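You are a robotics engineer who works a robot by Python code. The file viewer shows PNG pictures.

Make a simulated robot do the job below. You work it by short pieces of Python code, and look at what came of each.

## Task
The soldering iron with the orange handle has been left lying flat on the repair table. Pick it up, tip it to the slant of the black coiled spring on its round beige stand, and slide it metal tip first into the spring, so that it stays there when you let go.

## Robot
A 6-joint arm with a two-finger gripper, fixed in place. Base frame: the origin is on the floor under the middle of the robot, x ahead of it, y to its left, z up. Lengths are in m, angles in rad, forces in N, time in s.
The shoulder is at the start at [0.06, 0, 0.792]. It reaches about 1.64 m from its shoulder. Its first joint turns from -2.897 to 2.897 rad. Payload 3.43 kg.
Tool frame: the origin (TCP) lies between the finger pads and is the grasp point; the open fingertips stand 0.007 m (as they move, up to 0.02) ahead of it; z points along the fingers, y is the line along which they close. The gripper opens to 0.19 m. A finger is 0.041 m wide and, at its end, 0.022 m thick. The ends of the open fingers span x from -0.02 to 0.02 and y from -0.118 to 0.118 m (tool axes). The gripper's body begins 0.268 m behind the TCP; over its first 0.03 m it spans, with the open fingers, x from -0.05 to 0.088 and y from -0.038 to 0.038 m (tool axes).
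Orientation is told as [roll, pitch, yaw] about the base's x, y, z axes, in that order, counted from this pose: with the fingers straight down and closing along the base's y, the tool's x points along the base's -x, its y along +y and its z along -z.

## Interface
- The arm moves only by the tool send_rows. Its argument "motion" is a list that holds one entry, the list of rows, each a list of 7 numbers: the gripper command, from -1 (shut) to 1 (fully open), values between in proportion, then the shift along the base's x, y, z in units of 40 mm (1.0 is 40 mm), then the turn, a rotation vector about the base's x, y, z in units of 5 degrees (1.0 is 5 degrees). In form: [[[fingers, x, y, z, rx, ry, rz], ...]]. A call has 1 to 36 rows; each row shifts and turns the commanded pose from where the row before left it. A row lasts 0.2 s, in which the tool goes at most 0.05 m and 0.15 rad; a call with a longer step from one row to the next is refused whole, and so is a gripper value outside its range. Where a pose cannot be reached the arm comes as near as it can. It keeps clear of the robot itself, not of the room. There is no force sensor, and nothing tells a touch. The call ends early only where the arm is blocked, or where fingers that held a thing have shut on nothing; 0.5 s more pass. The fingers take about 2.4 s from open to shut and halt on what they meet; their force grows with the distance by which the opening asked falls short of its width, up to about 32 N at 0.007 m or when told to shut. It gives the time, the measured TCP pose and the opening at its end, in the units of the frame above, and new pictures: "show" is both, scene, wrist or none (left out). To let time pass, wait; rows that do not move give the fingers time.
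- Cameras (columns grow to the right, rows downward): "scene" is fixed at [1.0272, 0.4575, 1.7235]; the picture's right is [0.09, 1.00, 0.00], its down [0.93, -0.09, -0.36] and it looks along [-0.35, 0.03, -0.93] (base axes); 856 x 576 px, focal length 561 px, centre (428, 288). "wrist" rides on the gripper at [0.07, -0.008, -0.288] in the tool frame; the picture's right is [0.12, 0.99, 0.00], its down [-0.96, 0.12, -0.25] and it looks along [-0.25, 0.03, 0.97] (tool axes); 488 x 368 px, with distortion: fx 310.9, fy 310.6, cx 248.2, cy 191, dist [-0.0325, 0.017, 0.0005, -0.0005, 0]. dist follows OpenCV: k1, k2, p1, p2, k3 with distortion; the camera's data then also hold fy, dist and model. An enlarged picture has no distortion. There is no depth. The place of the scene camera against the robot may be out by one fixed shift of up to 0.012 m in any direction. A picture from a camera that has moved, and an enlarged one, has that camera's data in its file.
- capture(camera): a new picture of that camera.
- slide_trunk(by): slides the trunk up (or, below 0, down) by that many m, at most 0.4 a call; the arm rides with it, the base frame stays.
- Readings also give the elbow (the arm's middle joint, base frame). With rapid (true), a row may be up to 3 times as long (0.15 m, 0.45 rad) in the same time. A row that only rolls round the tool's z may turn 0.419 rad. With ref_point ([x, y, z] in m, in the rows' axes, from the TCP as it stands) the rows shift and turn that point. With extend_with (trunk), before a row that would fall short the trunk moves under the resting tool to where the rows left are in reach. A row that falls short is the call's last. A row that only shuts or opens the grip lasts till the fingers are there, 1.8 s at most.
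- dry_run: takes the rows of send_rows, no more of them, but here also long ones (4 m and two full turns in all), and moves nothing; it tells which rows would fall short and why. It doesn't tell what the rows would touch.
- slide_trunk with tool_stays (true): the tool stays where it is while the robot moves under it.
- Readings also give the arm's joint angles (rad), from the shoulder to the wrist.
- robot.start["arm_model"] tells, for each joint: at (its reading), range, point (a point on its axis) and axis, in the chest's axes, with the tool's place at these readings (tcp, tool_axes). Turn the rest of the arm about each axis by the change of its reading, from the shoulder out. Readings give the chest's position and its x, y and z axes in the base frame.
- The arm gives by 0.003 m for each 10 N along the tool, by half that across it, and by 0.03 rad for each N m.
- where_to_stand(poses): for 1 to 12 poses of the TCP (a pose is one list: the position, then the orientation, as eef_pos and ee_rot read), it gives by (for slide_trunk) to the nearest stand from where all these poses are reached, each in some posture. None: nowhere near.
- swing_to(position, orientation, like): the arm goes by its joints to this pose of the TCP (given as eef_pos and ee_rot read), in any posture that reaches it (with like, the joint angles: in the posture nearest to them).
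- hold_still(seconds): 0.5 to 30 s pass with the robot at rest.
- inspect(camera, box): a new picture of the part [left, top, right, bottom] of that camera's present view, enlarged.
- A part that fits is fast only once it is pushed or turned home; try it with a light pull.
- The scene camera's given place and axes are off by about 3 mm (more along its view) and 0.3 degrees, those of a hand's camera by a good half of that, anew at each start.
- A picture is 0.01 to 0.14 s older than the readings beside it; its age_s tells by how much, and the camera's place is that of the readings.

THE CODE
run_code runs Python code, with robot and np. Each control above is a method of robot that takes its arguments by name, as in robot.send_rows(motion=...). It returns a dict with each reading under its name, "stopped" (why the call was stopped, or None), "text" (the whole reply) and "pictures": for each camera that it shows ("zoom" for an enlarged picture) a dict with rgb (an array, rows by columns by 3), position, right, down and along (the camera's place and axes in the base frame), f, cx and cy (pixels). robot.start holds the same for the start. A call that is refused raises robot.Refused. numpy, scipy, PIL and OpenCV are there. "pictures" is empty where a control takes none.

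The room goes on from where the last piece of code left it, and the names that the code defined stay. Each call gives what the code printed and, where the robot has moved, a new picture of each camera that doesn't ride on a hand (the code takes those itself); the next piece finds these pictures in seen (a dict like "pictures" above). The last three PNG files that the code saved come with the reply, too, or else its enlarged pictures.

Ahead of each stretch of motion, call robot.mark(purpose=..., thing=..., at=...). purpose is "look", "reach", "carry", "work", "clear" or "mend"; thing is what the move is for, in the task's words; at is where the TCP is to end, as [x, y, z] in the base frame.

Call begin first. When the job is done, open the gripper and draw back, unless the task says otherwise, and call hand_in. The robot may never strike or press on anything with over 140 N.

Request:
begin()

```text
The code runs in /workdir/runs/start0.
t: 0.0
eef_pos: [0.375, 0.6884, 1.0146]
ee_rot: [0.001, 0.0, 0.0]
opening: 0.1898
joint angles: [-1.141, 0.283, 0.0, 1.435, 0.0, 1.422, 1.141]
elbow: [0.1615, 0.2198, 1.4593]
trunk travel left (down, up): [-0.167, 0.073]
chest position: [-0.0001, -0.0006, 0.7919]
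chest axes: [[1.0, 0.0004, 0.0], [-0.0004, 1.0, -0.0003], [0.0, 0.0003, 1.0]]
at 0 s; pictures: scene
```

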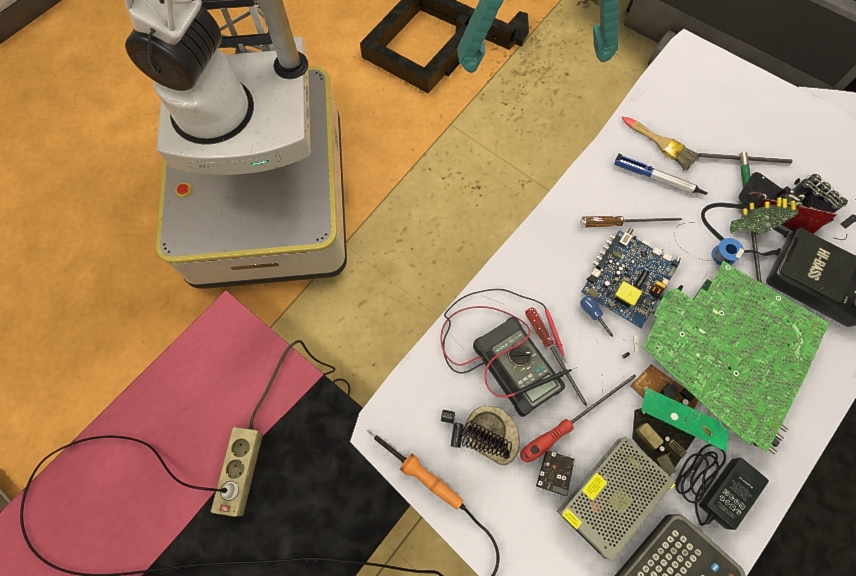

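```python
from PIL import Image
print(robot.start.keys())
print(robot.start['arm_model'])
def save(p,n): Image.fromarray(np.asarray(p['rgb']).astype(np.uint8)).save(n)
def info(p): return {k:v for k,v in p.items() if k!='rgb'}
s0=robot.start['pictures']['scene']; print(info(s0))
z1=robot.inspect(camera='scene',box=[430,390,550,480])['pictures']['zoom']; save(z1,'z1.png'); print(info(z1))
z2=robot.inspect(camera='scene',box=[350,410,510,540])['pictures']['zoom']; save(z2,'z2.png'); print(info(z2))
w0=robot.capture(camera='wrist')['pictures']['wrist']; save(w0,'w0.png'); print(info(w0))
```

```text
dict_keys(['stopped', 'text', 't', 'eef_pos', 'ee_rot', 'opening', 'joint angles', 'elbow', 'trunk travel left (down, up)', 'chest position', 'chest axes', 'pictures', 'arm_model'])
{'at': [-1.14127, 0.28292, 0.0, 1.43536, 0.0, 1.42332, 1.14092], 'range': [[-2.86234, 2.86234], [-1.46608, 2.05949], [0.0, 0.0], [0.03491, 2.56563], [-2.86234, 2.86234], [-2.00713, 2.00713], [-3.00197, 3.00197]], 'point': [[0.06, -0.0002, -0.2143], [0.06, -0.0002, 0.0001], [0.0847, 0.0536, 0.2039], [0.1613, 0.2207, 0.6663], [0.2317, 0.3746, 0.6893], [0.3752, 0.6879, 0.6382], [0.3752, 0.6879, 0.5682]], 'axis': [[0.0, 0.0003, -1.0], [-0.9092, 0.4164, 0.0001], [0.0, 0.0, 0.0], [-0.9092, 0.4164, 0.0001], [0.4118, 0.8994, -0.1468], [-0.9092, 0.4164, 0.0], [0.0001, 0.0002, -1.0]], 'slides': [False, False, False, False, False, False, False], 'tcp': [0.3752, 0.688, 0.2232], 'tool_axes': [[-1.0, -0.0004, -0.0001], [-0.0004, 1.0, 0.0002], [0.0001, 0.0002, -1.0]]}
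{'position': array([1.0272, 0.4575, 1.7235]), 'right': array([0.0947, 0.9955, 0.    ]), 'down': array([ 0.9305, -0.0885, -0.3555]), 'along': array([-0.3539,  0.0337, -0.9347]), 'f': 560.6, 'cx': 428.0, 'cy': 288.0, 'age_s': 0.089}
{'position': array([1.0272, 0.4575, 1.7235]), 'right': array([0.0947, 0.9955, 0.    ]), 'down': array([ 0.9305, -0.0885, -0.3555]), 'along': array([-0.3539,  0.0337, -0.9347]), 'f': 3588.1, 'cx': 31.2, 'cy': -652.8, 'age_s': 0.089}
{'position': array([1.0272, 0.4575, 1.7235]), 'right': array([0.0947, 0.9955, 0.    ]), 'down': array([ 0.9305, -0.0885, -0.3555]), 'along': array([-0.3539,  0.0337, -0.9347]), 'f': 2484.1, 'cx': 419.1, 'cy': -540.6, 'age_s': 0.089}
{'position': array([0.3041, 0.6791, 1.3017]), 'right': array([-0.1214,  0.9926, -0.0026]), 'down': array([0.9619, 0.1183, 0.2465]), 'along': array([ 0.2449,  0.0274, -0.9692]), 'f': 310.9, 'cx': 248.2, 'cy': 191.0, 'fy': 310.6, 'dist': array([-0.0325,  0.017 ,  0.0005, -0.0005,  0.    ]), 'model': 'radial', 'age_s': 0.085}
at 0 s; pictures: z1.png, z2.png, w0.png
```

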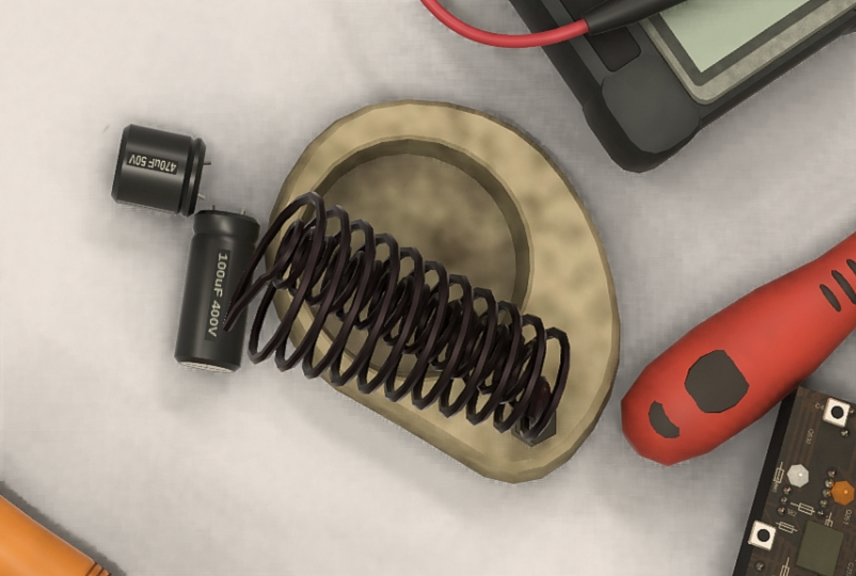

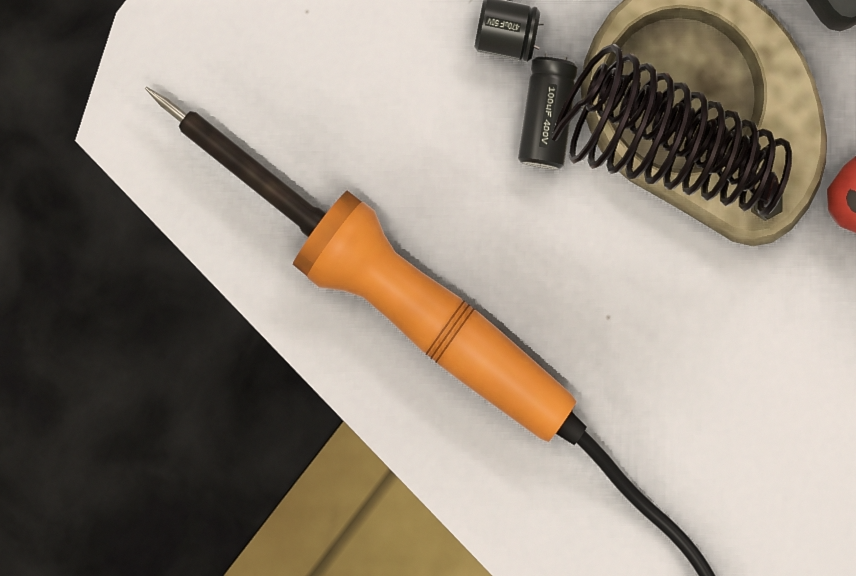

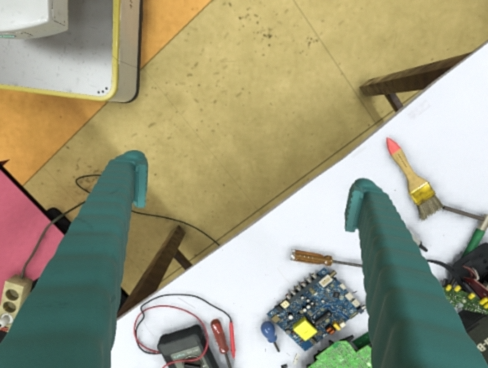

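```python
import cv2
def ray(p,u,v):
    if 'dist' in p and p.get('dist') is not None:
        K=np.array([[p['f'],0,p['cx']],[0,p.get('fy',p['f']),p['cy']],[0,0,1]])
        x,y=cv2.undistortPoints(np.array([[[u,v]]],float),K,np.array(p['dist']))[0,0]
    else:
        x=(u-p['cx'])/p['f']; y=(v-p['cy'])/p.get('fy',p['f'])
    d=np.array(p['along'])+x*np.array(p['right'])+y*np.array(p['down'])
    return np.array(p['position']),d/np.linalg.norm(d)
def tri(*rs):
    A=np.zeros((3,3));b=np.zeros(3)
    for o,d in rs:
        M=np.eye(3)-np.outer(d,d);A+=M;b+=M@o
    X=np.linalg.solve(A,b)
    return X,[float(np.linalg.norm(np.cross(X-o,d))) for o,d in rs]
def onz(p,u,v,z):
    o,d=ray(p,u,v);return o+d*(z-o[2])/d[2]
def proj(p,X):
    X=np.atleast_2d(X)-np.array(p['position'])
    x=X@np.array(p['right']);y=X@np.array(p['down']);z=X@np.array(p['along'])
    x=x/z;y=y/z
    if p.get('dist') is not None:
        k1,k2,p1,p2,k3=p['dist'];r2=x*x+y*y;s=1+k1*r2+k2*r2**2+k3*r2**3
        x,y=x*s+2*p1*x*y+p2*(r2+2*x*x),y*s+p1*(r2+2*y*y)+2*p2*x*y
    return np.stack([p['cx']+p['f']*x,p['cy']+p.get('fy',p['f'])*y],-1)
def zoom(cam,box,n):
    p=robot.inspect(camera=cam,box=box)['pictures']['zoom'];save(p,n);return p
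za=zoom('wrist',[250,235,370,355],'za.png')
zb=zoom('scene',[565,200,705,340],'zb.png')
zc=zoom('wrist',[370,125,470,225],'zc.png')
print(info(za),za['rgb'].shape)
```

```text
{'position': array([0.3041, 0.6791, 1.3017]), 'right': array([-0.1214,  0.9926, -0.0026]), 'down': array([0.9619, 0.1183, 0.2465]), 'along': array([ 0.2449,  0.0274, -0.9692]), 'f': 950.4, 'cx': 52.9, 'cy': -134.9, 'age_s': 0.085} (372, 488, 3)
at 0 s; pictures: za.png, zb.png, zc.png
```

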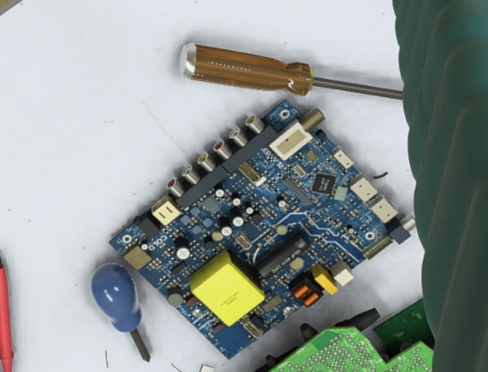

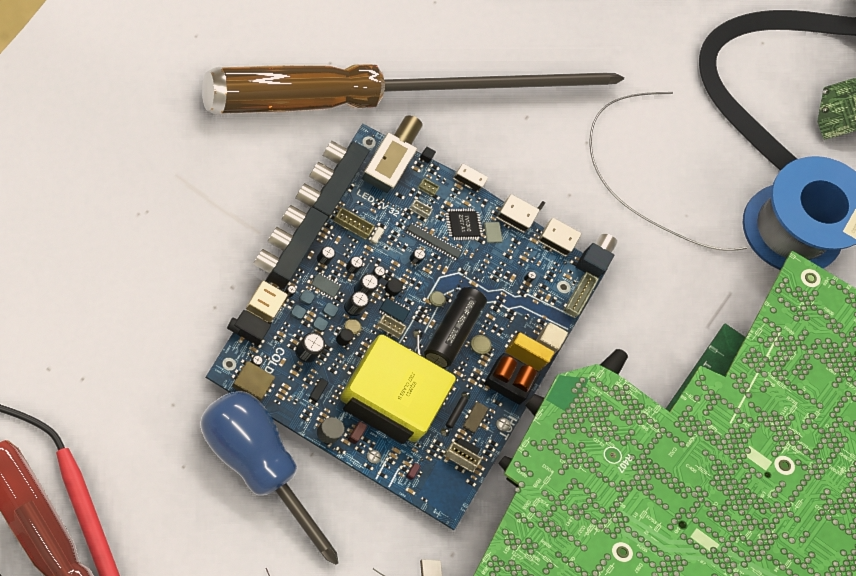

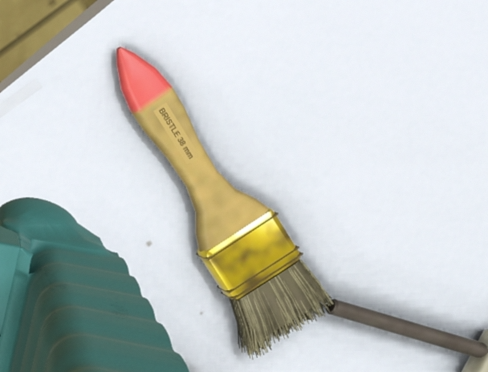

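```python
prs=[((285,114),(369,142)),((127,239),(229,364)),((370,236),(564,287)),((148,361),(334,562)),((229,359),(453,530)),((323,183),(463,224)),((183,253),(314,343)),((109,239),(206,377))]
for a,b in prs:
    X,e=tri(ray(za,*a),ray(zb,*b));print(X.round(4),np.round(e,4))
zd=zoom('scene',[610,100,720,180],'zd.png')
```

```text
[0.587  0.8653 0.756 ] [0.0046 0.0046]
[0.6894 0.7786 0.7564] [0.0049 0.0049]
[0.6677 0.9372 0.7561] [0.0048 0.0048]
[0.784  0.8066 0.7546] [0.0049 0.0049]
[0.7751 0.8613 0.7552] [0.0048 0.0048]
[0.6325 0.8987 0.7564] [0.0048 0.0048]
[0.6873 0.8141 0.7678] [0.005 0.005]
[0.6933 0.7677 0.7532] [0.0053 0.0053]
at 0 s; pictures: zd.png
```

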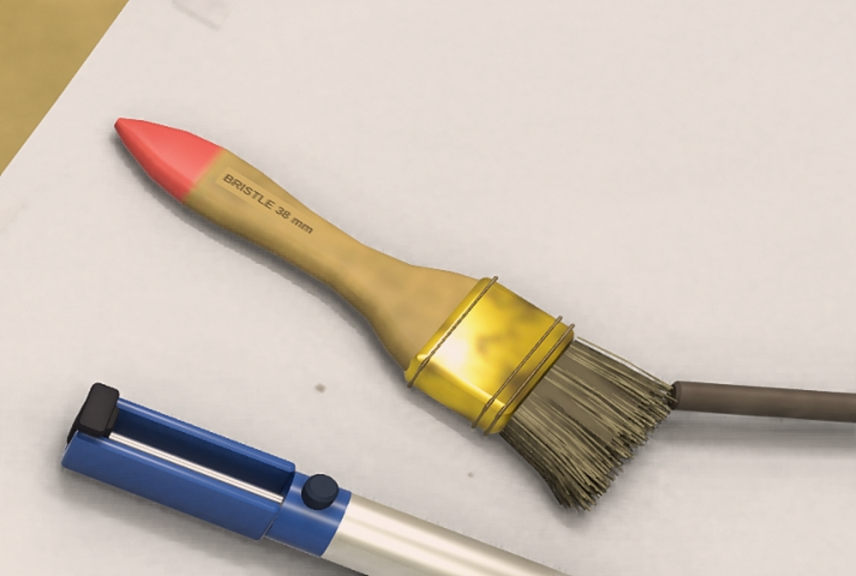

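```python
for a,b in [((149,243),(320,388)),((119,48),(117,123))]:
    X,e=tri(ray(zc,*a),ray(zd,*b));print(X.round(4),np.round(e,4))
    o,d=ray(zc,*a);o2,d2=ray(zd,*b);n=np.cross(d,d2);n/=np.linalg.norm(n);print(n,(o-o2)@n)
for nm,uv,z in [('tip',(146,88),.76),('barrel end',(186,122),.762),('collar',(322,228),.767),('rings',(451,331),.764),('end',(563,421),.762)]:
    print(nm,onz(z2,*uv,z).round(4))
for nm,uv,z in [('nut',(535,425),.775),('mouth',(280,275),.85),('mouth',(280,275),.83),('bot',(548,385),.79),('base top',(410,100),.765),('base bot',(520,483),.765)]:
    print(nm,onz(z1,*uv,z).round(4))
ze=zoom('scene',[440,405,525,470],'ze.png')
zf=zoom('scene',[300,380,600,576],'zf.png')
```

```text
[0.4097 0.9683 0.7483] [0.0041 0.0041]
[0.01554334 0.8880456  0.45949256] -0.008262442688182168
[0.317  0.9291 0.7519] [0.0039 0.0039]
[0.0517196  0.91126205 0.40856647] -0.0077961101910563055
tip [0.906  0.3652 0.76  ]
barrel end [0.9202 0.3797 0.762 ]
collar [0.9634 0.4277 0.767 ]
rings [1.0035 0.4715 0.764 ]
end [1.0378 0.5087 0.762 ]
nut [0.9716 0.5913 0.775 ]
mouth [0.9364 0.5254 0.85  ]
mouth [0.9343 0.527  0.83  ]
bot [0.9632 0.5938 0.79  ]
base top [0.886  0.5717 0.765 ]
base bot [0.9847 0.5868 0.765 ]
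at 0 s; pictures: ze.png, zf.png
```

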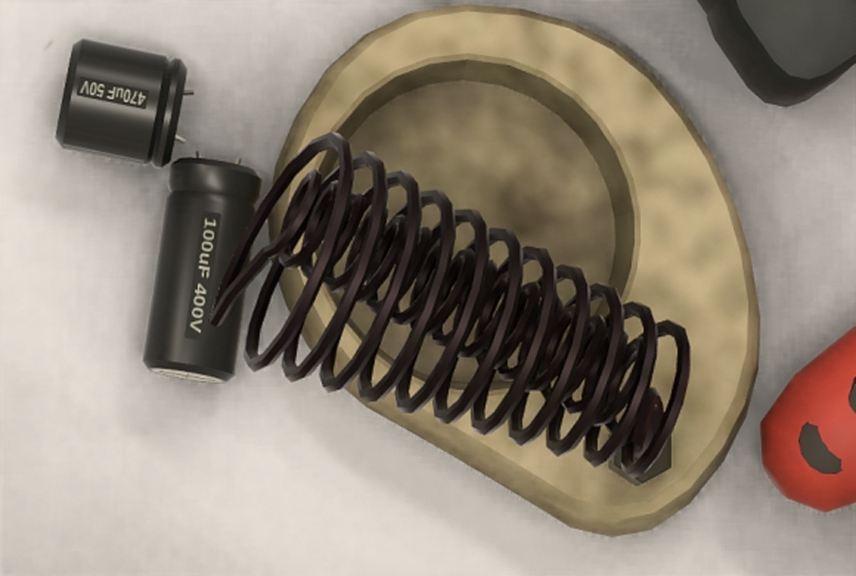

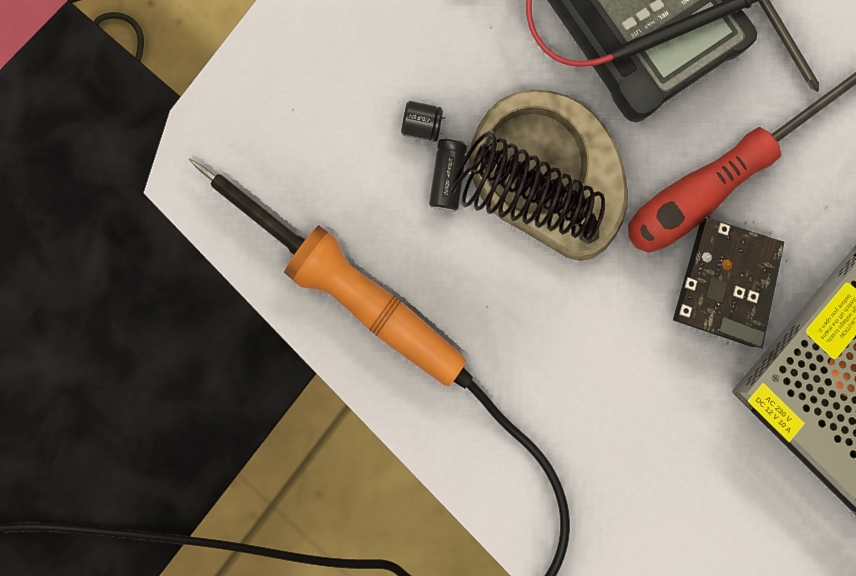

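```python
from scipy.spatial.transform import Rotation as Rot
R0=np.diag([-1.,1,-1])
def Rof(rpy): return Rot.from_euler('xyz',rpy).as_matrix()@R0
def rpyof(R): return Rot.from_matrix(R@R0.T).as_euler('xyz')
st=robot.start
Rs=Rof(st['ee_rot']);Ps=np.array(st['eef_pos'])
camT=Rs.T@(w0['position']-Ps); camR=Rs.T@np.stack([w0['right'],w0['down'],w0['along']],1)
print(camT,camR)
def wcam(P,R):
    C=R@camR
    return dict(position=P+R@camT,right=C[:,0],down=C[:,1],along=C[:,2],f=310.9,fy=310.6,cx=248.2,cy=191.,dist=w0['dist'])
pts=np.array([[0.935,0.52,0.84],[0.963,0.588,0.785],[0.906,0.36,0.76],[1.038,0.503,0.76]])
for P,y in [((0.70,0.58,0.96),25),((0.78,0.56,0.94),35),((0.82,0.56,0.93),47),((0.85,0.54,0.93),47),((1.005,0.467,0.90),47),((1.005,0.467,0.77),47)]:
    print(P,y,proj(wcam(np.array(P),Rof([0,0,np.radians(y)])),pts).round().tolist())
def Rins(az,sl):
    x=np.array([np.cos(az)*np.cos(sl),np.sin(az)*np.cos(sl),-np.sin(sl)])
    z=-np.array([np.cos(az)*np.sin(sl),np.sin(az)*np.sin(sl),np.cos(sl)])
    return np.stack([x,np.cross(z,x),z],1)
for sl in (30,40,50):
    R=Rins(np.radians(67),np.radians(sl))
    poses=[[1.005,0.467,0.77,0,0,0.827]]+[list(pts[0]-R[:,0]*d)+list(rpyof(R)) for d in (0.05,0.17)]
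    print(sl,np.round(poses[1:],3),robot.where_to_stand(poses=[[float(a) for a in p] for p in poses])['text'])
zg=zoom('scene',[430,0,650,100],'zg.png')
```

```text
[ 0.0709     -0.0090129  -0.28710916] [[ 0.1214     -0.9619     -0.2449    ]
 [ 0.9925969   0.11854644  0.02643079]
 [ 0.0035926  -0.24638158  0.96922692]]
(0.7, 0.58, 0.96) 25 [[130.0, 280.0], [171.0, 295.0], [69.0, 194.0], [113.0, 296.0]]
(0.78, 0.56, 0.94) 35 [[150.0, 235.0], [184.0, 262.0], [94.0, 134.0], [119.0, 254.0]]
(0.82, 0.56, 0.93) 47 [[157.0, 199.0], [183.0, 235.0], [117.0, 84.0], [115.0, 214.0]]
(0.85, 0.54, 0.93) 47 [[186.0, 198.0], [207.0, 234.0], [142.0, 82.0], [138.0, 213.0]]
(1.005, 0.467, 0.9) 47 [[326.0, 178.0], [326.0, 221.0], [263.0, 54.0], [246.0, 199.0]]
(1.005, 0.467, 0.77) 47 [[369.0, 215.0], [358.0, 267.0], [269.0, 26.0], [244.0, 233.0]]
30 [[ 0.918  0.48   0.865  0.    -0.524 -1.972]
 [ 0.877  0.384  0.925  0.    -0.524 -1.972]] by: None
40 [[ 0.92   0.485  0.872  0.    -0.698 -1.972]
 [ 0.884  0.4    0.949  0.    -0.698 -1.972]] by: None
50 [[ 0.922  0.49   0.878  0.    -0.873 -1.972]
 [ 0.892  0.419  0.97   0.    -0.873 -1.972]] by: None
at 0 s; pictures: scene, zg.png
```

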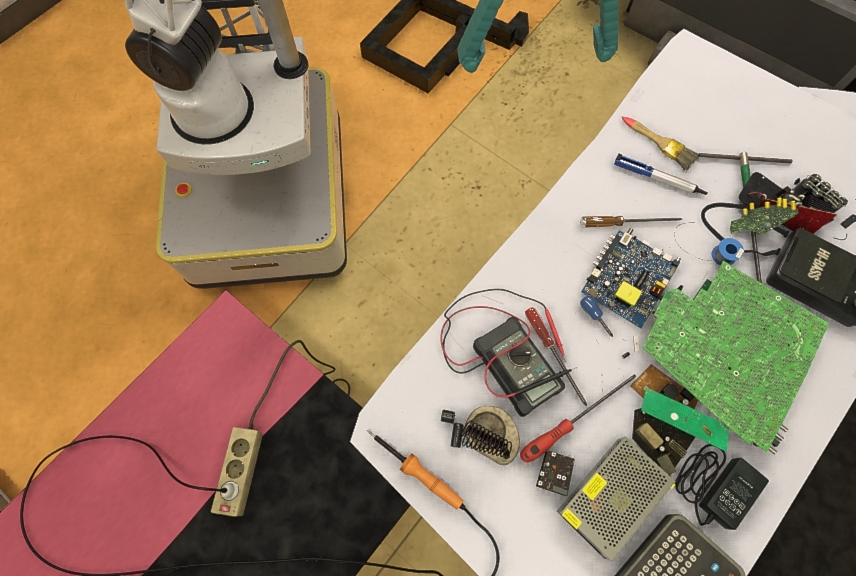

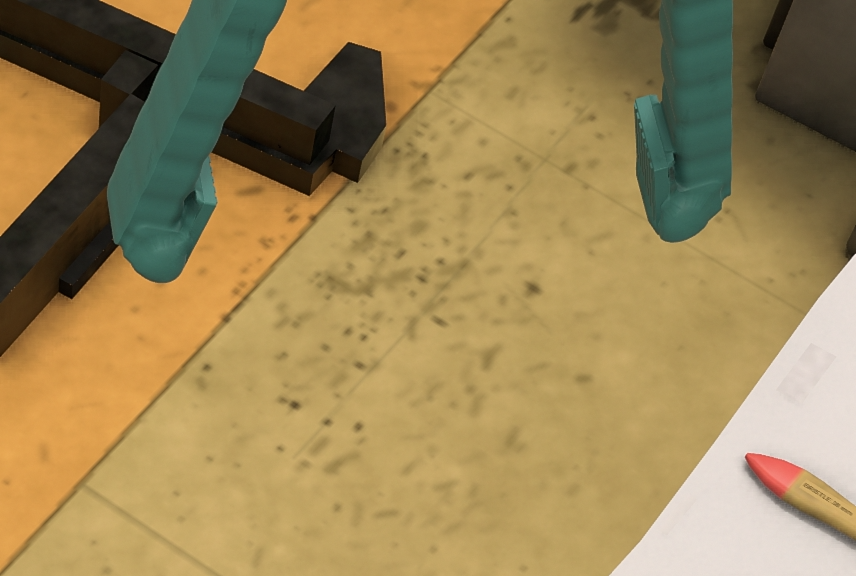

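```python
from scipy.optimize import least_squares
am=st['arm_model'];q0=np.array(am['at']);rng=np.array(am['range'])
chestP=np.array(st['chest position'])
def fk(q,dz=0,links=False):
    T=np.eye(4);L=[]
    for i in range(7):
        a=np.array(am['axis'][i]);p=np.array(am['point'][i])
        L.append(T[:3,:3]@p+T[:3,3]+chestP+[0,0,dz])
        if np.linalg.norm(a)<.5: continue
        Ri=Rot.from_rotvec(a/np.linalg.norm(a)*(q[i]-q0[i])).as_matrix()
        Ti=np.eye(4);Ti[:3,:3]=Ri;Ti[:3,3]=p-Ri@p;T=T@Ti
    P=T[:3,:3]@np.array(am['tcp'])+T[:3,3]+chestP+[0,0,dz];R=T[:3,:3]@np.array(am['tool_axes']).T
    return (P,R,np.array(L)) if links else (P,R)
idx=[0,1,3,4,5,6]
def ik(P,R,qs,dz=0):
    def f(x):
        q=np.zeros(7);q[idx]=x;p,r=fk(q,dz)
        return np.r_[p-P,0.3*Rot.from_matrix(r@R.T).as_rotvec()]
    s=least_squares(f,np.clip(np.array(qs)[idx],rng[idx,0]+1e-3,rng[idx,1]-1e-3),bounds=(rng[idx,0],rng[idx,1]))
    q=np.zeros(7);q[idx]=s.x;return q,np.linalg.norm(s.fun)
G=np.array([1.005,0.467,0.77])
print(robot.where_to_stand(poses=[[1.005,0.467,0.77,0,0,0.827]])['text'])
for dz in (0,.07,-.15):
    print(dz,[ (a.round(2) ) for a in ik(G,Rof([0,0,.827]),q0,dz)])
for sl in (0,10,20,30,40,50):
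    R=Rins(np.radians(67),np.radians(sl))
    for d in (0.05,0.17):
        P=pts[0]-Rins(np.radians(67),np.radians(40))[:,0]*d
        q,e=ik(P,R,[-.5,.6,0,1,0,1.4,2.4])
        print(sl,d,q.round(2),round(e,4),robot.where_to_stand(poses=[[float(a) for a in list(P)+list(rpyof(R))]])['text'])
```

```text
by: 0.0
0 [array([-0.46,  0.81,  0.  ,  0.98, -0.  ,  1.36, -0.37]), np.float64(0.0)]
0.07 [array([-0.46,  0.83,  0.  ,  1.07, -0.  ,  1.24, -0.37]), np.float64(0.0)]
-0.15 [array([-0.46,  0.82,  0.  ,  0.66, -0.  ,  1.66, -0.37]), np.float64(0.0)]
0 0.05 [-0.51  0.67  0.    1.06 -0.    1.42  2.49] 0.0 by: 0.0
0 0.17 [-0.45  0.54  0.    1.15 -0.    1.46  2.43] 0.0 by: 0.0
10 0.05 [-0.56  0.78  0.    0.85 -0.1   1.66  2.53] 0.0 by: 0.0
10 0.17 [-0.5   0.64  0.    0.98 -0.11  1.66  2.47] 0.0 by: 0.0
20 0.05 [-0.59  0.93  0.    0.56 -0.2   1.94  2.52] 0.0 by: None
20 0.17 [-0.54  0.75  0.    0.79 -0.21  1.88  2.48] 0.0 by: None
30 0.05 [-0.63  0.97  0.    0.53 -0.31  2.01  2.51] 0.0262 by: None
30 0.17 [-0.58  0.82  0.    0.7  -0.32  2.01  2.47] 0.0137 by: None
40 0.05 [-0.66  0.97  0.    0.59 -0.41  2.01  2.5 ] 0.0591 by: None
40 0.17 [-0.62  0.83  0.    0.76 -0.43  2.01  2.47] 0.0454 by: None
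50 0.05 [-0.7   0.98  0.    0.66 -0.52  2.01  2.49] 0.0911 by: None
50 0.17 [-0.66  0.84  0.    0.82 -0.54  2.01  2.46] 0.0761 by: None
at 0 s; pictures: scene
```

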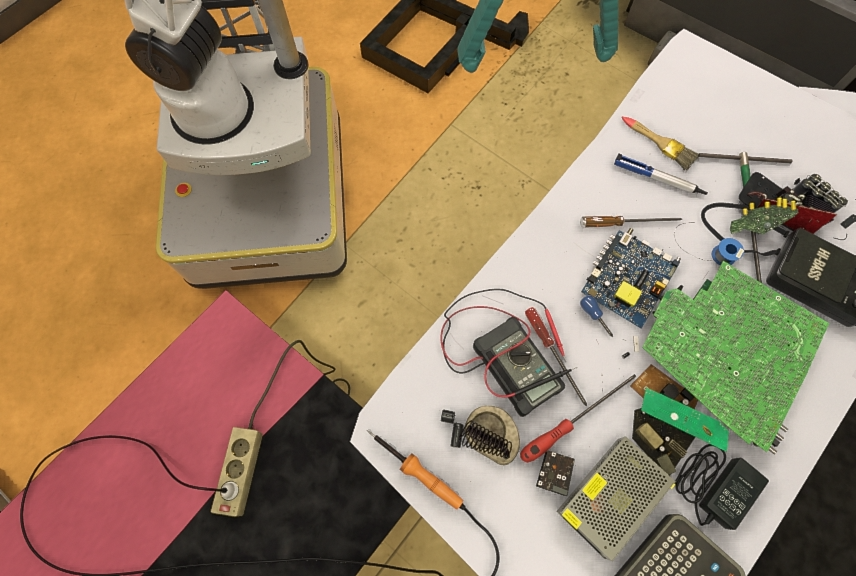

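```python
cmd={'P':Ps.copy(),'R':Rof([0,0,0])}
def gof(op): return float(np.clip(op/0.19*2-1,-1,1))
def prof(n,a=0.3):
    t=(np.arange(n)+.5)/n;v=np.minimum(1,np.minimum(t,1-t)/a);s=np.cumsum(v);return s/s[-1]
def line(P1,R1,n,P0=None,R0_=None):
    P0=cmd['P'] if P0 is None else P0;Ra=cmd['R'] if R0_ is None else R0_
    rv=Rot.from_matrix(R1@Ra.T).as_rotvec()
    return [(P0+(np.array(P1)-P0)*s,Rot.from_rotvec(rv*s).as_matrix()@Ra) for s in prof(n)]
def rows_of(path,g):
    P,R=cmd['P'],cmd['R'];rows=[]
    for i,(p,r) in enumerate(path):
        gi=g[i] if hasattr(g,'__len__') else g
        rows.append([float(gi)]+[float(a) for a in (p-P)/0.04]+[float(a) for a in np.degrees(Rot.from_matrix(r@R.T).as_rotvec())/5]);P,R=p,r
    return rows
log=[]
def go(path,g,**k):
    r=robot.send_rows(motion=[rows_of(path,g)],**k)
    cmd['P'],cmd['R']=path[-1][0].copy(),path[-1][1].copy();log.append(r)
    print(r['text']);print('cmd',cmd['P'].round(4),rpyof(cmd['R']).round(3));return r
W1=np.array([0.72,0.567,0.95])
robot.mark(purpose='reach',thing='soldering iron',at=[1.005,0.467,0.772])
r1=go(line(W1,Rof([0,0,np.radians(20)]),11),1.0)
w1=robot.capture(camera='wrist')['pictures']['wrist'];save(w1,'w1.png')
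```

```text
t: 2.7
eef_pos: [0.7202, 0.566, 0.9496]
ee_rot: [0.006, 0.003, 0.351]
opening: 0.1898
joint angles: [-0.705, 0.459, 0.0, 1.281, 0.007, 1.401, 0.353]
elbow: [0.3311, 0.2314, 1.403]
joints allow a turn about the tool's z of: [2.618, -3.316]
trunk travel left (down, up): [-0.167, 0.073]
chest position: [-0.0001, -0.0006, 0.7919]
chest axes: [[1.0, 0.0, 0.0], [0.0, 1.0, -0.0003], [0.0, 0.0003, 1.0]]
cmd [0.72  0.567 0.95 ] [0.    0.    0.349]
at 3 s; pictures: scene, w1.png
```

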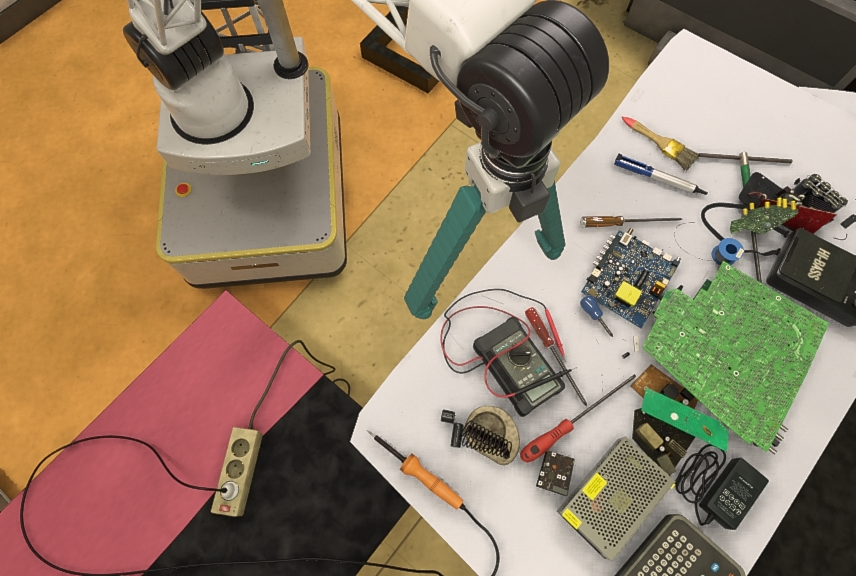

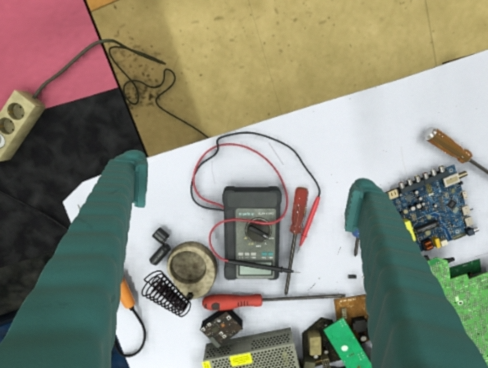

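```python
def zoomk(cam,box,n,k=2):
    p=dict(robot.inspect(camera=cam,box=box)['pictures']['zoom'])
    if k!=1:
        p['rgb']=cv2.resize(np.asarray(p['rgb']).astype(np.uint8),None,fx=k,fy=k,interpolation=cv2.INTER_CUBIC)
        p['f']*=k;p['cx']*=k;p['cy']*=k
    save(p,n);return p
a1=zoomk('wrist',[128,262,208,322],'a1.png')
a2=zoomk('wrist',[125,215,305,350],'a2.png')
a3=zoomk('wrist',[370,150,488,260],'a3.png')
print(info(a1))
```

```text
{'position': array([0.658 , 0.5317, 1.2373]), 'right': array([-0.4533,  0.8913,  0.0075]), 'down': array([0.8652, 0.4379, 0.2443]), 'along': array([ 0.2144,  0.1172, -0.9697]), 'f': 3753.0, 'cx': 1462.2, 'cy': -855.2, 'age_s': 0.076}
at 3 s; pictures: a1.png, a2.png, a3.png
```

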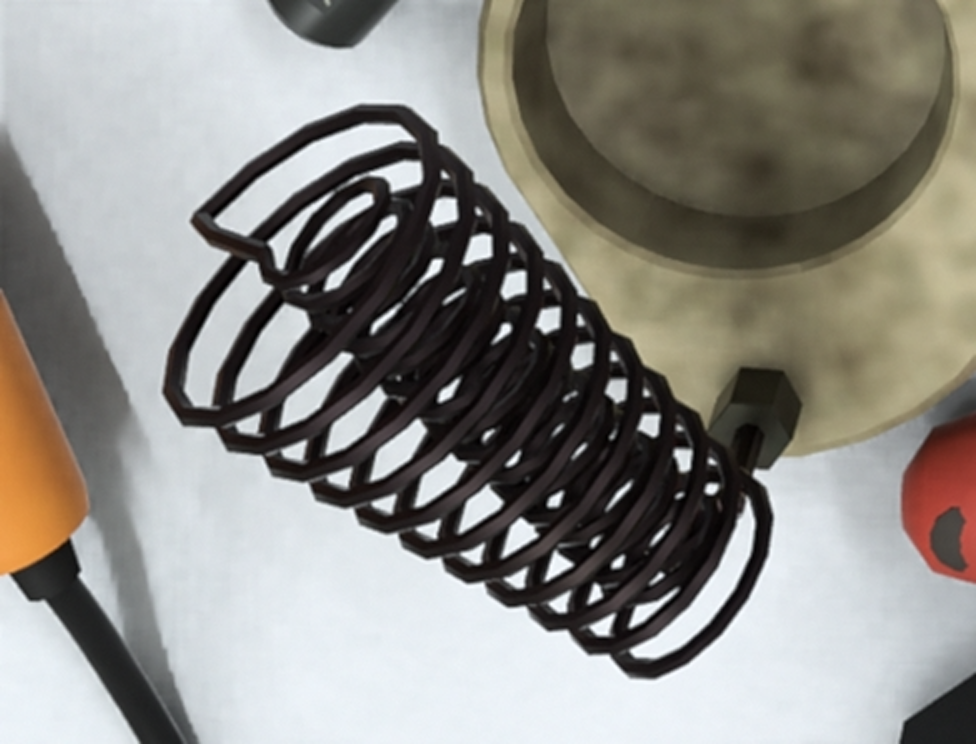

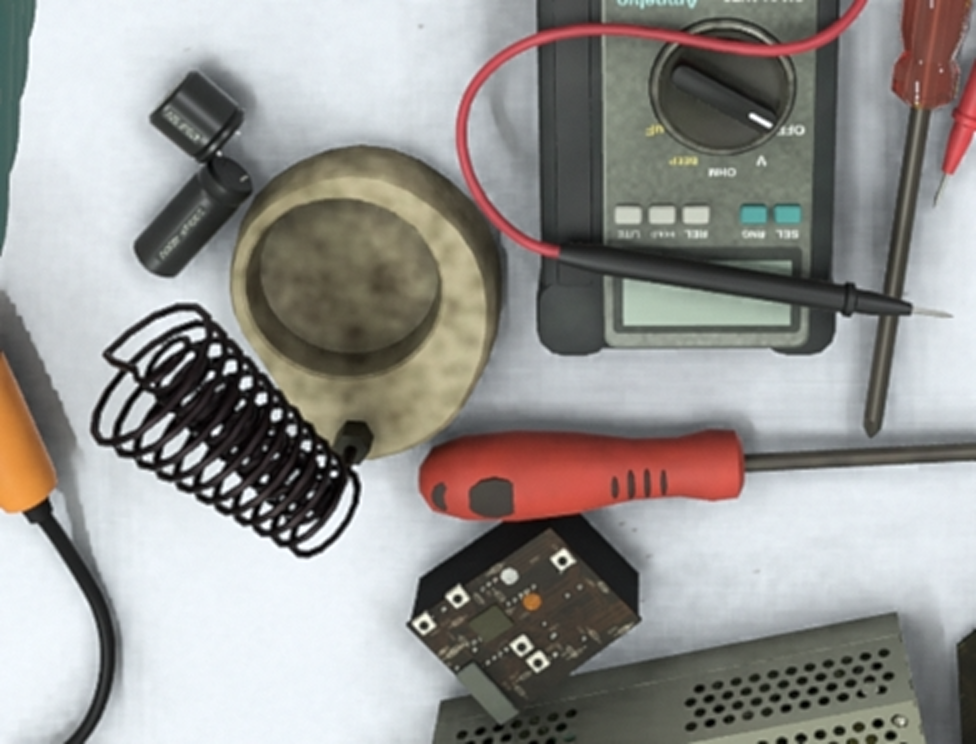

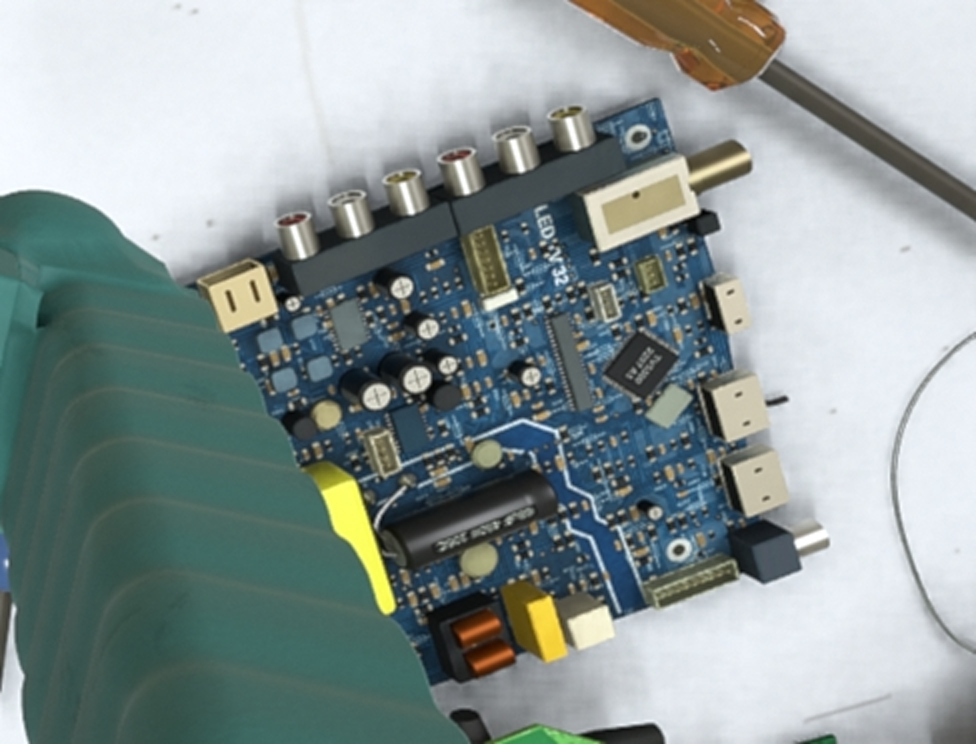

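```python
b1=zoom('scene',[490,410,610,500],'b1.png')
b2=zoom('scene',[480,330,600,420],'b2.png')
a4=zoomk('wrist',[185,295,265,355],'a4.png')
for a,b,c in [((285,114),(369,142),(638,137)),((370,236),(564,287),(679,550)),((323,183),(463,224),(642,365))]:
    print(tri(ray(za,*a),ray(a3,*c)),tri(ray(zb,*b),ray(a3,*c)))
```

```text
(array([0.58676993, 0.86186927, 0.75588705]), [0.0015199975825888068, 0.001519997582588908]) (array([0.58453761, 0.87192096, 0.74719914]), [0.00236403617919524, 0.0023640361791954566])
(array([0.66733389, 0.93326834, 0.75595265]), [0.0014385898292942913, 0.0014385898292941493]) (array([0.66660004, 0.94346642, 0.74935809]), [0.002719258374033188, 0.0027192583740333])
(array([0.63217936, 0.89517205, 0.75684507]), [0.0018728528214780303, 0.0018728528214779444]) (array([0.63123886, 0.90482252, 0.75013261]), [0.0022841229310485156, 0.0022841229310485225])
at 3 s; pictures: b1.png, b2.png, a4.png
```

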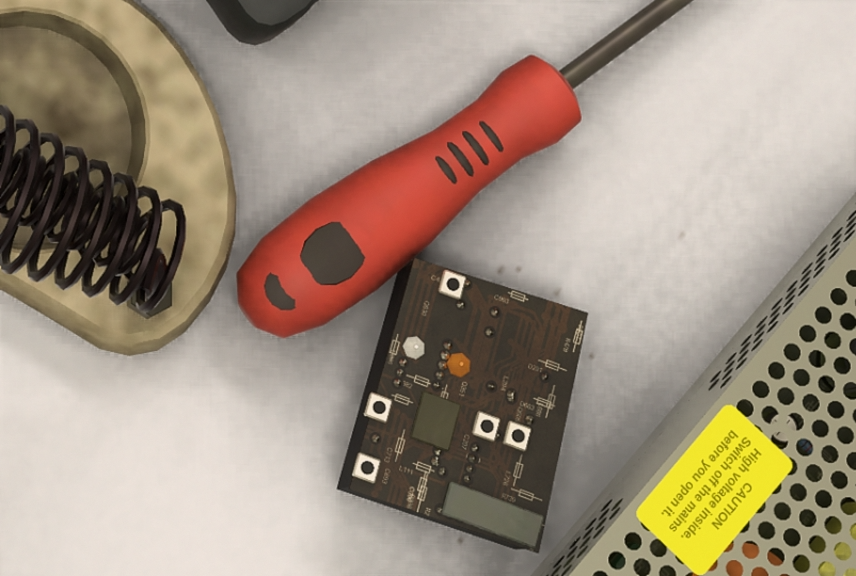

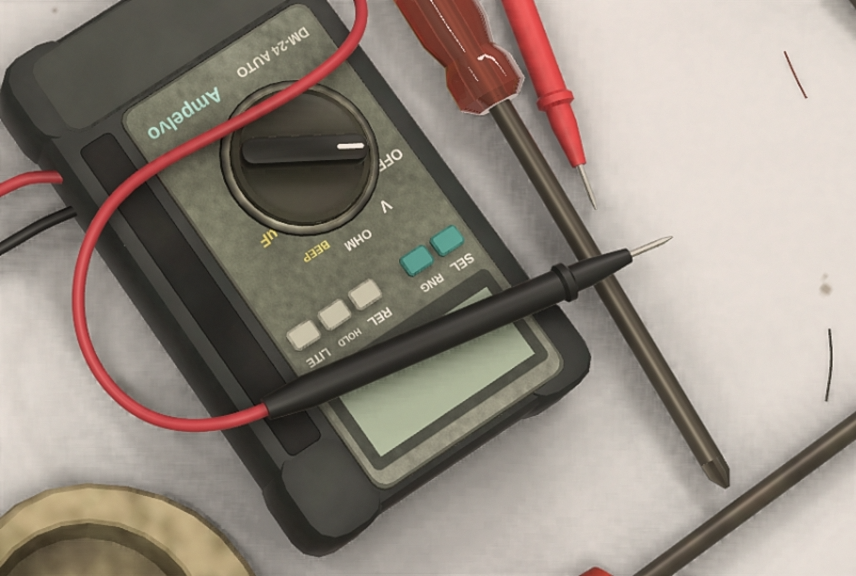

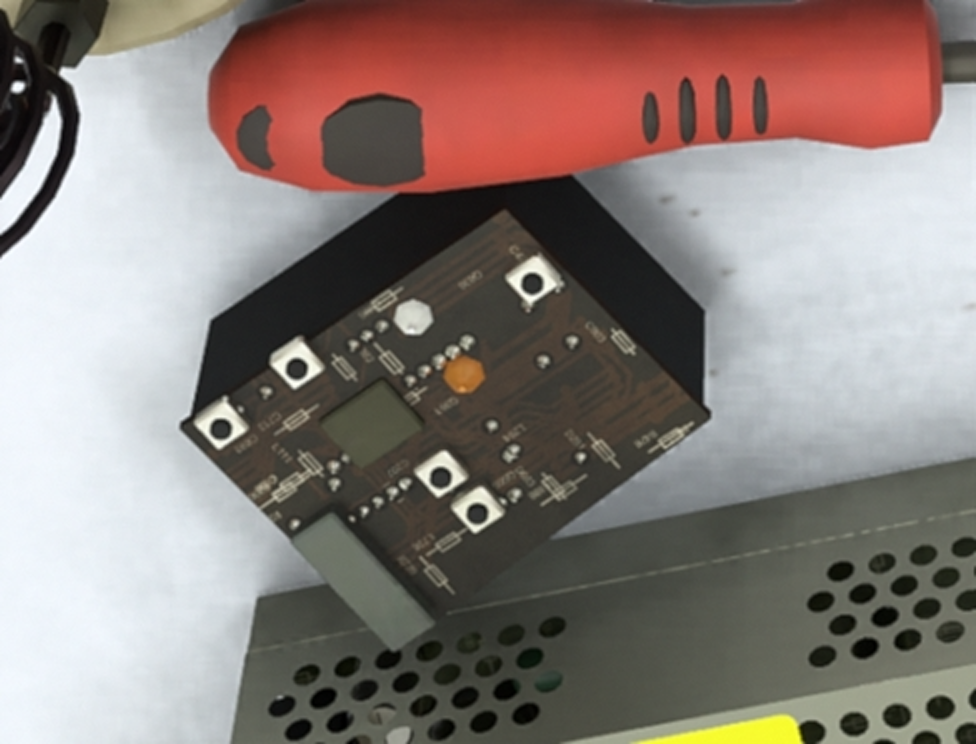

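```python
views={0:(Ps,Rs),1:(np.array(r1['eef_pos']),Rof(r1['ee_rot']))}
for p in (s0,z1,z2,zb,zd,ze,zf,b1,b2): p['vid']='s'
for p in (w0,za,zc): p['vid']=0
for p in (w1,a1,a2,a3,a4): p['vid']=1
obs={
'h1':[(za,285,114),(zb,369,142),(a3,638,137)],
'h2':[(za,370,236),(zb,564,287),(a3,679,550)],
'chip':[(za,323,183),(zb,463,224),(a3,642,365)],
'h3':[(za,127,239),(zb,229,364)],
'sd':[(za,148,361),(zb,334,562)],
'cap':[(za,183,253),(zb,314,343)],
'T1':[(zc,149,243),(zd,320,388)],
'br':[(zc,119,48),(zd,117,123)],
'k1':[(b1,453,285),(a4,533,284)],'k2':[(b1,379,407),(a4,297,368)],'k3':[(b1,367.5,467.5),(a4,220,428)],'k4':[(b1,487.5,426),(a4,440,477)],'k5':[(b1,517.5,436),(a4,477,513)],
'T2':[(b1,502,270),(a4,666,200)],'T3':[(b1,518,269),(a4,694,212)],'T4':[(b1,555,285),(a4,728,272)],
'm1':[(b2,302,335),(a2,628,215)],'m2':[(b2,448,240),(a2,788,215)],'m3':[(b2,350,146),(a2,760,121)],'m4':[(b2,672,238),(a2,952,315)],'m5':[(b2,595,208),(a2,935,206)],'m6':[(b2,727,487),(a2,872,437)],
'kink':[(ze,215,321),(a1,199,219)],
}
def corr(p,par):
    q=dict(p);M=np.stack([p['right'],p['down'],p['along']],1);o=np.array(p['position'])
    U,_,Vt=np.linalg.svd(M);M=U@Vt
    if p['vid']=='s':
        o=o+par['s'][:3];M=Rot.from_rotvec(par['s'][3:]).as_matrix()@M
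    else:
        o=o+M@par['w'][:3];M=M@Rot.from_rotvec(par['w'][3:]).as_matrix()
        e=par.get(p['vid'],np.zeros(6));o=o+e[:3];M=Rot.from_rotvec(e[3:]).as_matrix()@M
    q.update(position=o,right=M[:,0],down=M[:,1],along=M[:,2]);return q
def bundle(verbose=True):
    global par,PT,zt
    keys=['s','w']+sorted({p['vid'] for o in obs.values() for p,_,_ in o if p['vid']!='s'})
    sig={'s':np.r_[[.007]*3,[.004]*3],'w':np.r_[[.0017]*3,[.0025]*3]}
    S=np.concatenate([sig.get(k,np.r_[[.0004]*3,[.0008]*3]) for k in keys])
    names=list(obs);X0=np.array([tri(*[ray(p,u,v) for p,u,v in obs[n]])[0] for n in names])
    n=len(S)
    def un(x):
        y=x[:n]*S;return {k:y[6*i:6*i+6] for i,k in enumerate(keys)},X0+x[n:-1].reshape(-1,3)*.001,.75+x[-1]*.001
    def f(x):
        pr,X,z=un(x);r=[x[:n]];c={}
        for nm,P in zip(names,X):
            for p,u,v in obs[nm]:
                if id(p) not in c:c[id(p)]=corr(p,pr)
                r.append((proj(c[id(p)],P)[0]-[u+.5,v+.5])/1.5)
            if nm[0]=='T': r.append([(P[2]-z)/.0003])
        return np.concatenate(r)
    s=least_squares(f,np.zeros(n+X0.size+1),loss='soft_l1',f_scale=2)
    par,X,zt=un(s.x);PT=dict(zip(names,X))
    C=np.linalg.inv(s.jac.T@s.jac);sd=np.sqrt(np.diag(C))
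    print('cost',s.cost,'table',zt,sd[-1])
    for k in keys: print(k,(par[k]*1000).round(1))
    if verbose:
        for i,nm in enumerate(names): print(nm,PT[nm].round(4),sd[n+3*i:n+3*i+3].round(1),[round(float(np.linalg.norm(proj(corr(p,par),PT[nm])[0]-[u+.5,v+.5])),1) for p,u,v in obs[nm]])
bundle()
def C(p): return corr(p,par)
print(tri(ray(C(ze),285,250),ray(C(a1),300,255)))
print(tri(ray(C(ze),655,400),ray(C(a1),690,575)))
```

```text
cost 9.981580821862504 table 0.7509311102225374 2.8081321322096526
s [-1.4 -4.  -0.1 -2.5  1.9 -1. ]
w [ 1.  -0.6 -0.2 -0.3  2.2 -3.4]
0 [ 0.1  0.2  0.1  0.5 -0.3 -0. ]
1 [-0.1 -0.1 -0.1 -0.4  0.1  0.4]
h1 [0.5848 0.8638 0.7569] [2.  1.9 2.9] [0.0, 0.2, 0.1]
h2 [0.6651 0.9359 0.7566] [1.9 2.  3. ] [0.3, 0.4, 0.2]
chip [0.6302 0.8975 0.7579] [2. 2. 3.] [1.1, 0.8, 0.7]
h3 [0.6873 0.7775 0.7569] [2.  1.9 3. ] [0.1, 0.1]
sd [0.7818 0.8056 0.7548] [2.  2.  3.1] [0.6, 0.4]
cap [0.6851 0.8131 0.7682] [2.  1.9 3. ] [0.2, 0.1]
T1 [0.4078 0.9656 0.7509] [2.2 2.  2.8] [0.6, 0.3]
br [0.3156 0.9264 0.7548] [2.3 2.1 3.1] [0.3, 0.2]
k1 [0.9732 0.6615 0.7763] [2.2 2.  2.8] [0.3, 0.2]
k2 [1.0005 0.6378 0.7764] [2.3 2.  2.7] [0.1, 0.0]
k3 [1.0144 0.6323 0.7764] [2.3 2.  2.7] [0.8, 0.5]
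k4 [1.0076 0.6638 0.7764] [2.3 2.  2.8] [0.9, 0.5]
k5 [1.0106 0.6711 0.7764] [2.3 2.  2.8] [0.1, 0.0]
T2 [0.9691 0.68   0.7508] [2.2 2.  2.8] [1.7, 1.0]
T3 [0.9691 0.6845 0.7508] [2.2 2.  2.8] [1.4, 0.9]
T4 [0.9752 0.6934 0.7512] [2.2 2.  2.8] [3.4, 1.9]
m1 [0.8531 0.6239 0.7858] [2.  2.  2.8] [1.0, 1.1]
m2 [0.8317 0.6661 0.7859] [1.9 1.9 2.9] [0.1, 0.1]
m3 [0.8062 0.6424 0.7953] [1.9 1.9 2.9] [0.3, 0.4]
m4 [0.8373 0.7245 0.7877] [1.9 1.9 2.9] [0.5, 0.6]
m5 [0.8203 0.715  0.7544] [1.9 1.9 3. ] [0.4, 0.5]
m6 [0.8991 0.7352 0.7579] [2.  1.9 3. ] [0.8, 0.9]
kink [0.9415 0.5072 0.8193] [2.2 2.1 2.5] [0.4, 0.3]
(array([0.93185595, 0.52015529, 0.83182275]), [0.0003359932803398823, 0.0003359932803399881])
(array([0.96196162, 0.58235591, 0.81643669]), [0.00029976628864338494, 0.0002997662886436341])
at 3 s; pictures: none, as the robot has not moved
```

```python
def frame(az,sl):
    a=np.array([np.cos(az)*np.cos(sl),np.sin(az)*np.cos(sl),-np.sin(sl)]);l=np.array([-np.sin(az),np.cos(az),0]);return a,l,np.cross(a,l)
def helix(x,t,hand):
    a,l,u=frame(x[3],x[4]);r=x[5]+x[6]*t;ph=x[8]+hand*2*np.pi*t
    return x[:3]+np.outer(x[7]*t,a)+np.outer(r*np.cos(ph),l)+np.outer(r*np.sin(ph),u)
top=[(335,139),(370,159),(402,178),(437,197),(470,216),(503,235),(538,254),(571,271),(605,290),(640,309),(674,328)]
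bot=[(256,365),(294,375),(332,385),(369,396),(407,406),(445,417),(483,427),(521,438),(559,449),(597,460),(634,472)]
bl=[(190,415),(235,442),(280,470),(325,497),(368,522),(418,548),(462,573),(505,598),(552,622),(595,645),(638,670)]
H=[(ze,uv,i) for i,uv in enumerate(top)]+[(ze,uv,i+.5) for i,uv in enumerate(bot)]+[(a1,uv,i+.42) for i,uv in enumerate(bl)]
H+=[(a1,(400,113),-.1),(a1,(300,137),-.25),(a1,(431,170),.05),(a1,(380,300),.2),(a1,(290,385),.3),(a1,(200,305),.6),(a1,(410,150),.85),(a1,(340,176),.75),(a1,(764,530),10.05),(a1,(720,628),10.25),(a1,(595,312),4.9),(a1,(630,347),5.9),(a1,(664,382),6.9),(a1,(697,418),7.9),(ze,(283,175),-.2),(ze,(322,265),.25),(ze,(675,410),10.25)]
def hres(x,hand):
    r=[]
    cs={id(p):C(p) for p,_,_ in H}
    for p,uv,t0 in H:
        q=proj(cs[id(p)],helix(x,t0+np.linspace(-.12,.12,97),hand));d=np.linalg.norm(q-uv,axis=1);i=min(max(d.argmin(),1),95)
        tg=q[i+1]-q[i-1];tg/=np.linalg.norm(tg);e=np.array(uv)-q[i]
        r.append(tg[0]*e[1]-tg[1]*e[0] if 1<i<95 else d.min())
    r.append(x[8]*1000);return np.array(r)
x0=np.array([.933,.521,.832,np.radians(64),np.radians(13),.019,-.0006,.0065,0])
def h0(x): return np.r_[np.concatenate([proj(C(p),helix(x,np.array([t]),1))[0]-uv for p,uv,t in H]),x[8]*1000]
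xs=[.001]*3+[.01,.01,.001,.0001,.0001,.01]
x1=least_squares(h0,x0,x_scale=xs,loss='soft_l1',f_scale=5).x
s=least_squares(hres,x1,args=(1,),x_scale=xs,loss='soft_l1',f_scale=2);hx=s.x
print(hx.round(4),np.degrees(hx[3:5]),np.abs(s.fun).mean())
def over(p,curves,n):
    im=np.ascontiguousarray(np.asarray(p['rgb']).astype(np.uint8)).copy()
    im=(255*(im/255.)**.6).astype(np.uint8)
    for c,col in curves: cv2.polylines(im,[((proj(C(p),c)-.5)*16).round().astype(np.int32)],False,col,1,cv2.LINE_AA,4)
    Image.fromarray(im).save(n)
def sprc():
    a,l,u=frame(*hx[3:5]);return [(helix(hx,np.linspace(-.45,10.8,900),1),(0,255,0)),(hx[:3]+np.outer([-.03,.1],a),(255,0,0))]
over(ze,sprc(),'o1.png');over(a1,sprc(),'o2.png')
```

```text
[ 9.3220e-01  5.2010e-01  8.3290e-01  1.1189e+00  2.5410e-01  2.0900e-02
 -7.0000e-04  7.0000e-03  0.0000e+00] [64.1088226  14.55879879] 2.0354221701277764
at 3 s; pictures: o1.png, o2.png
```

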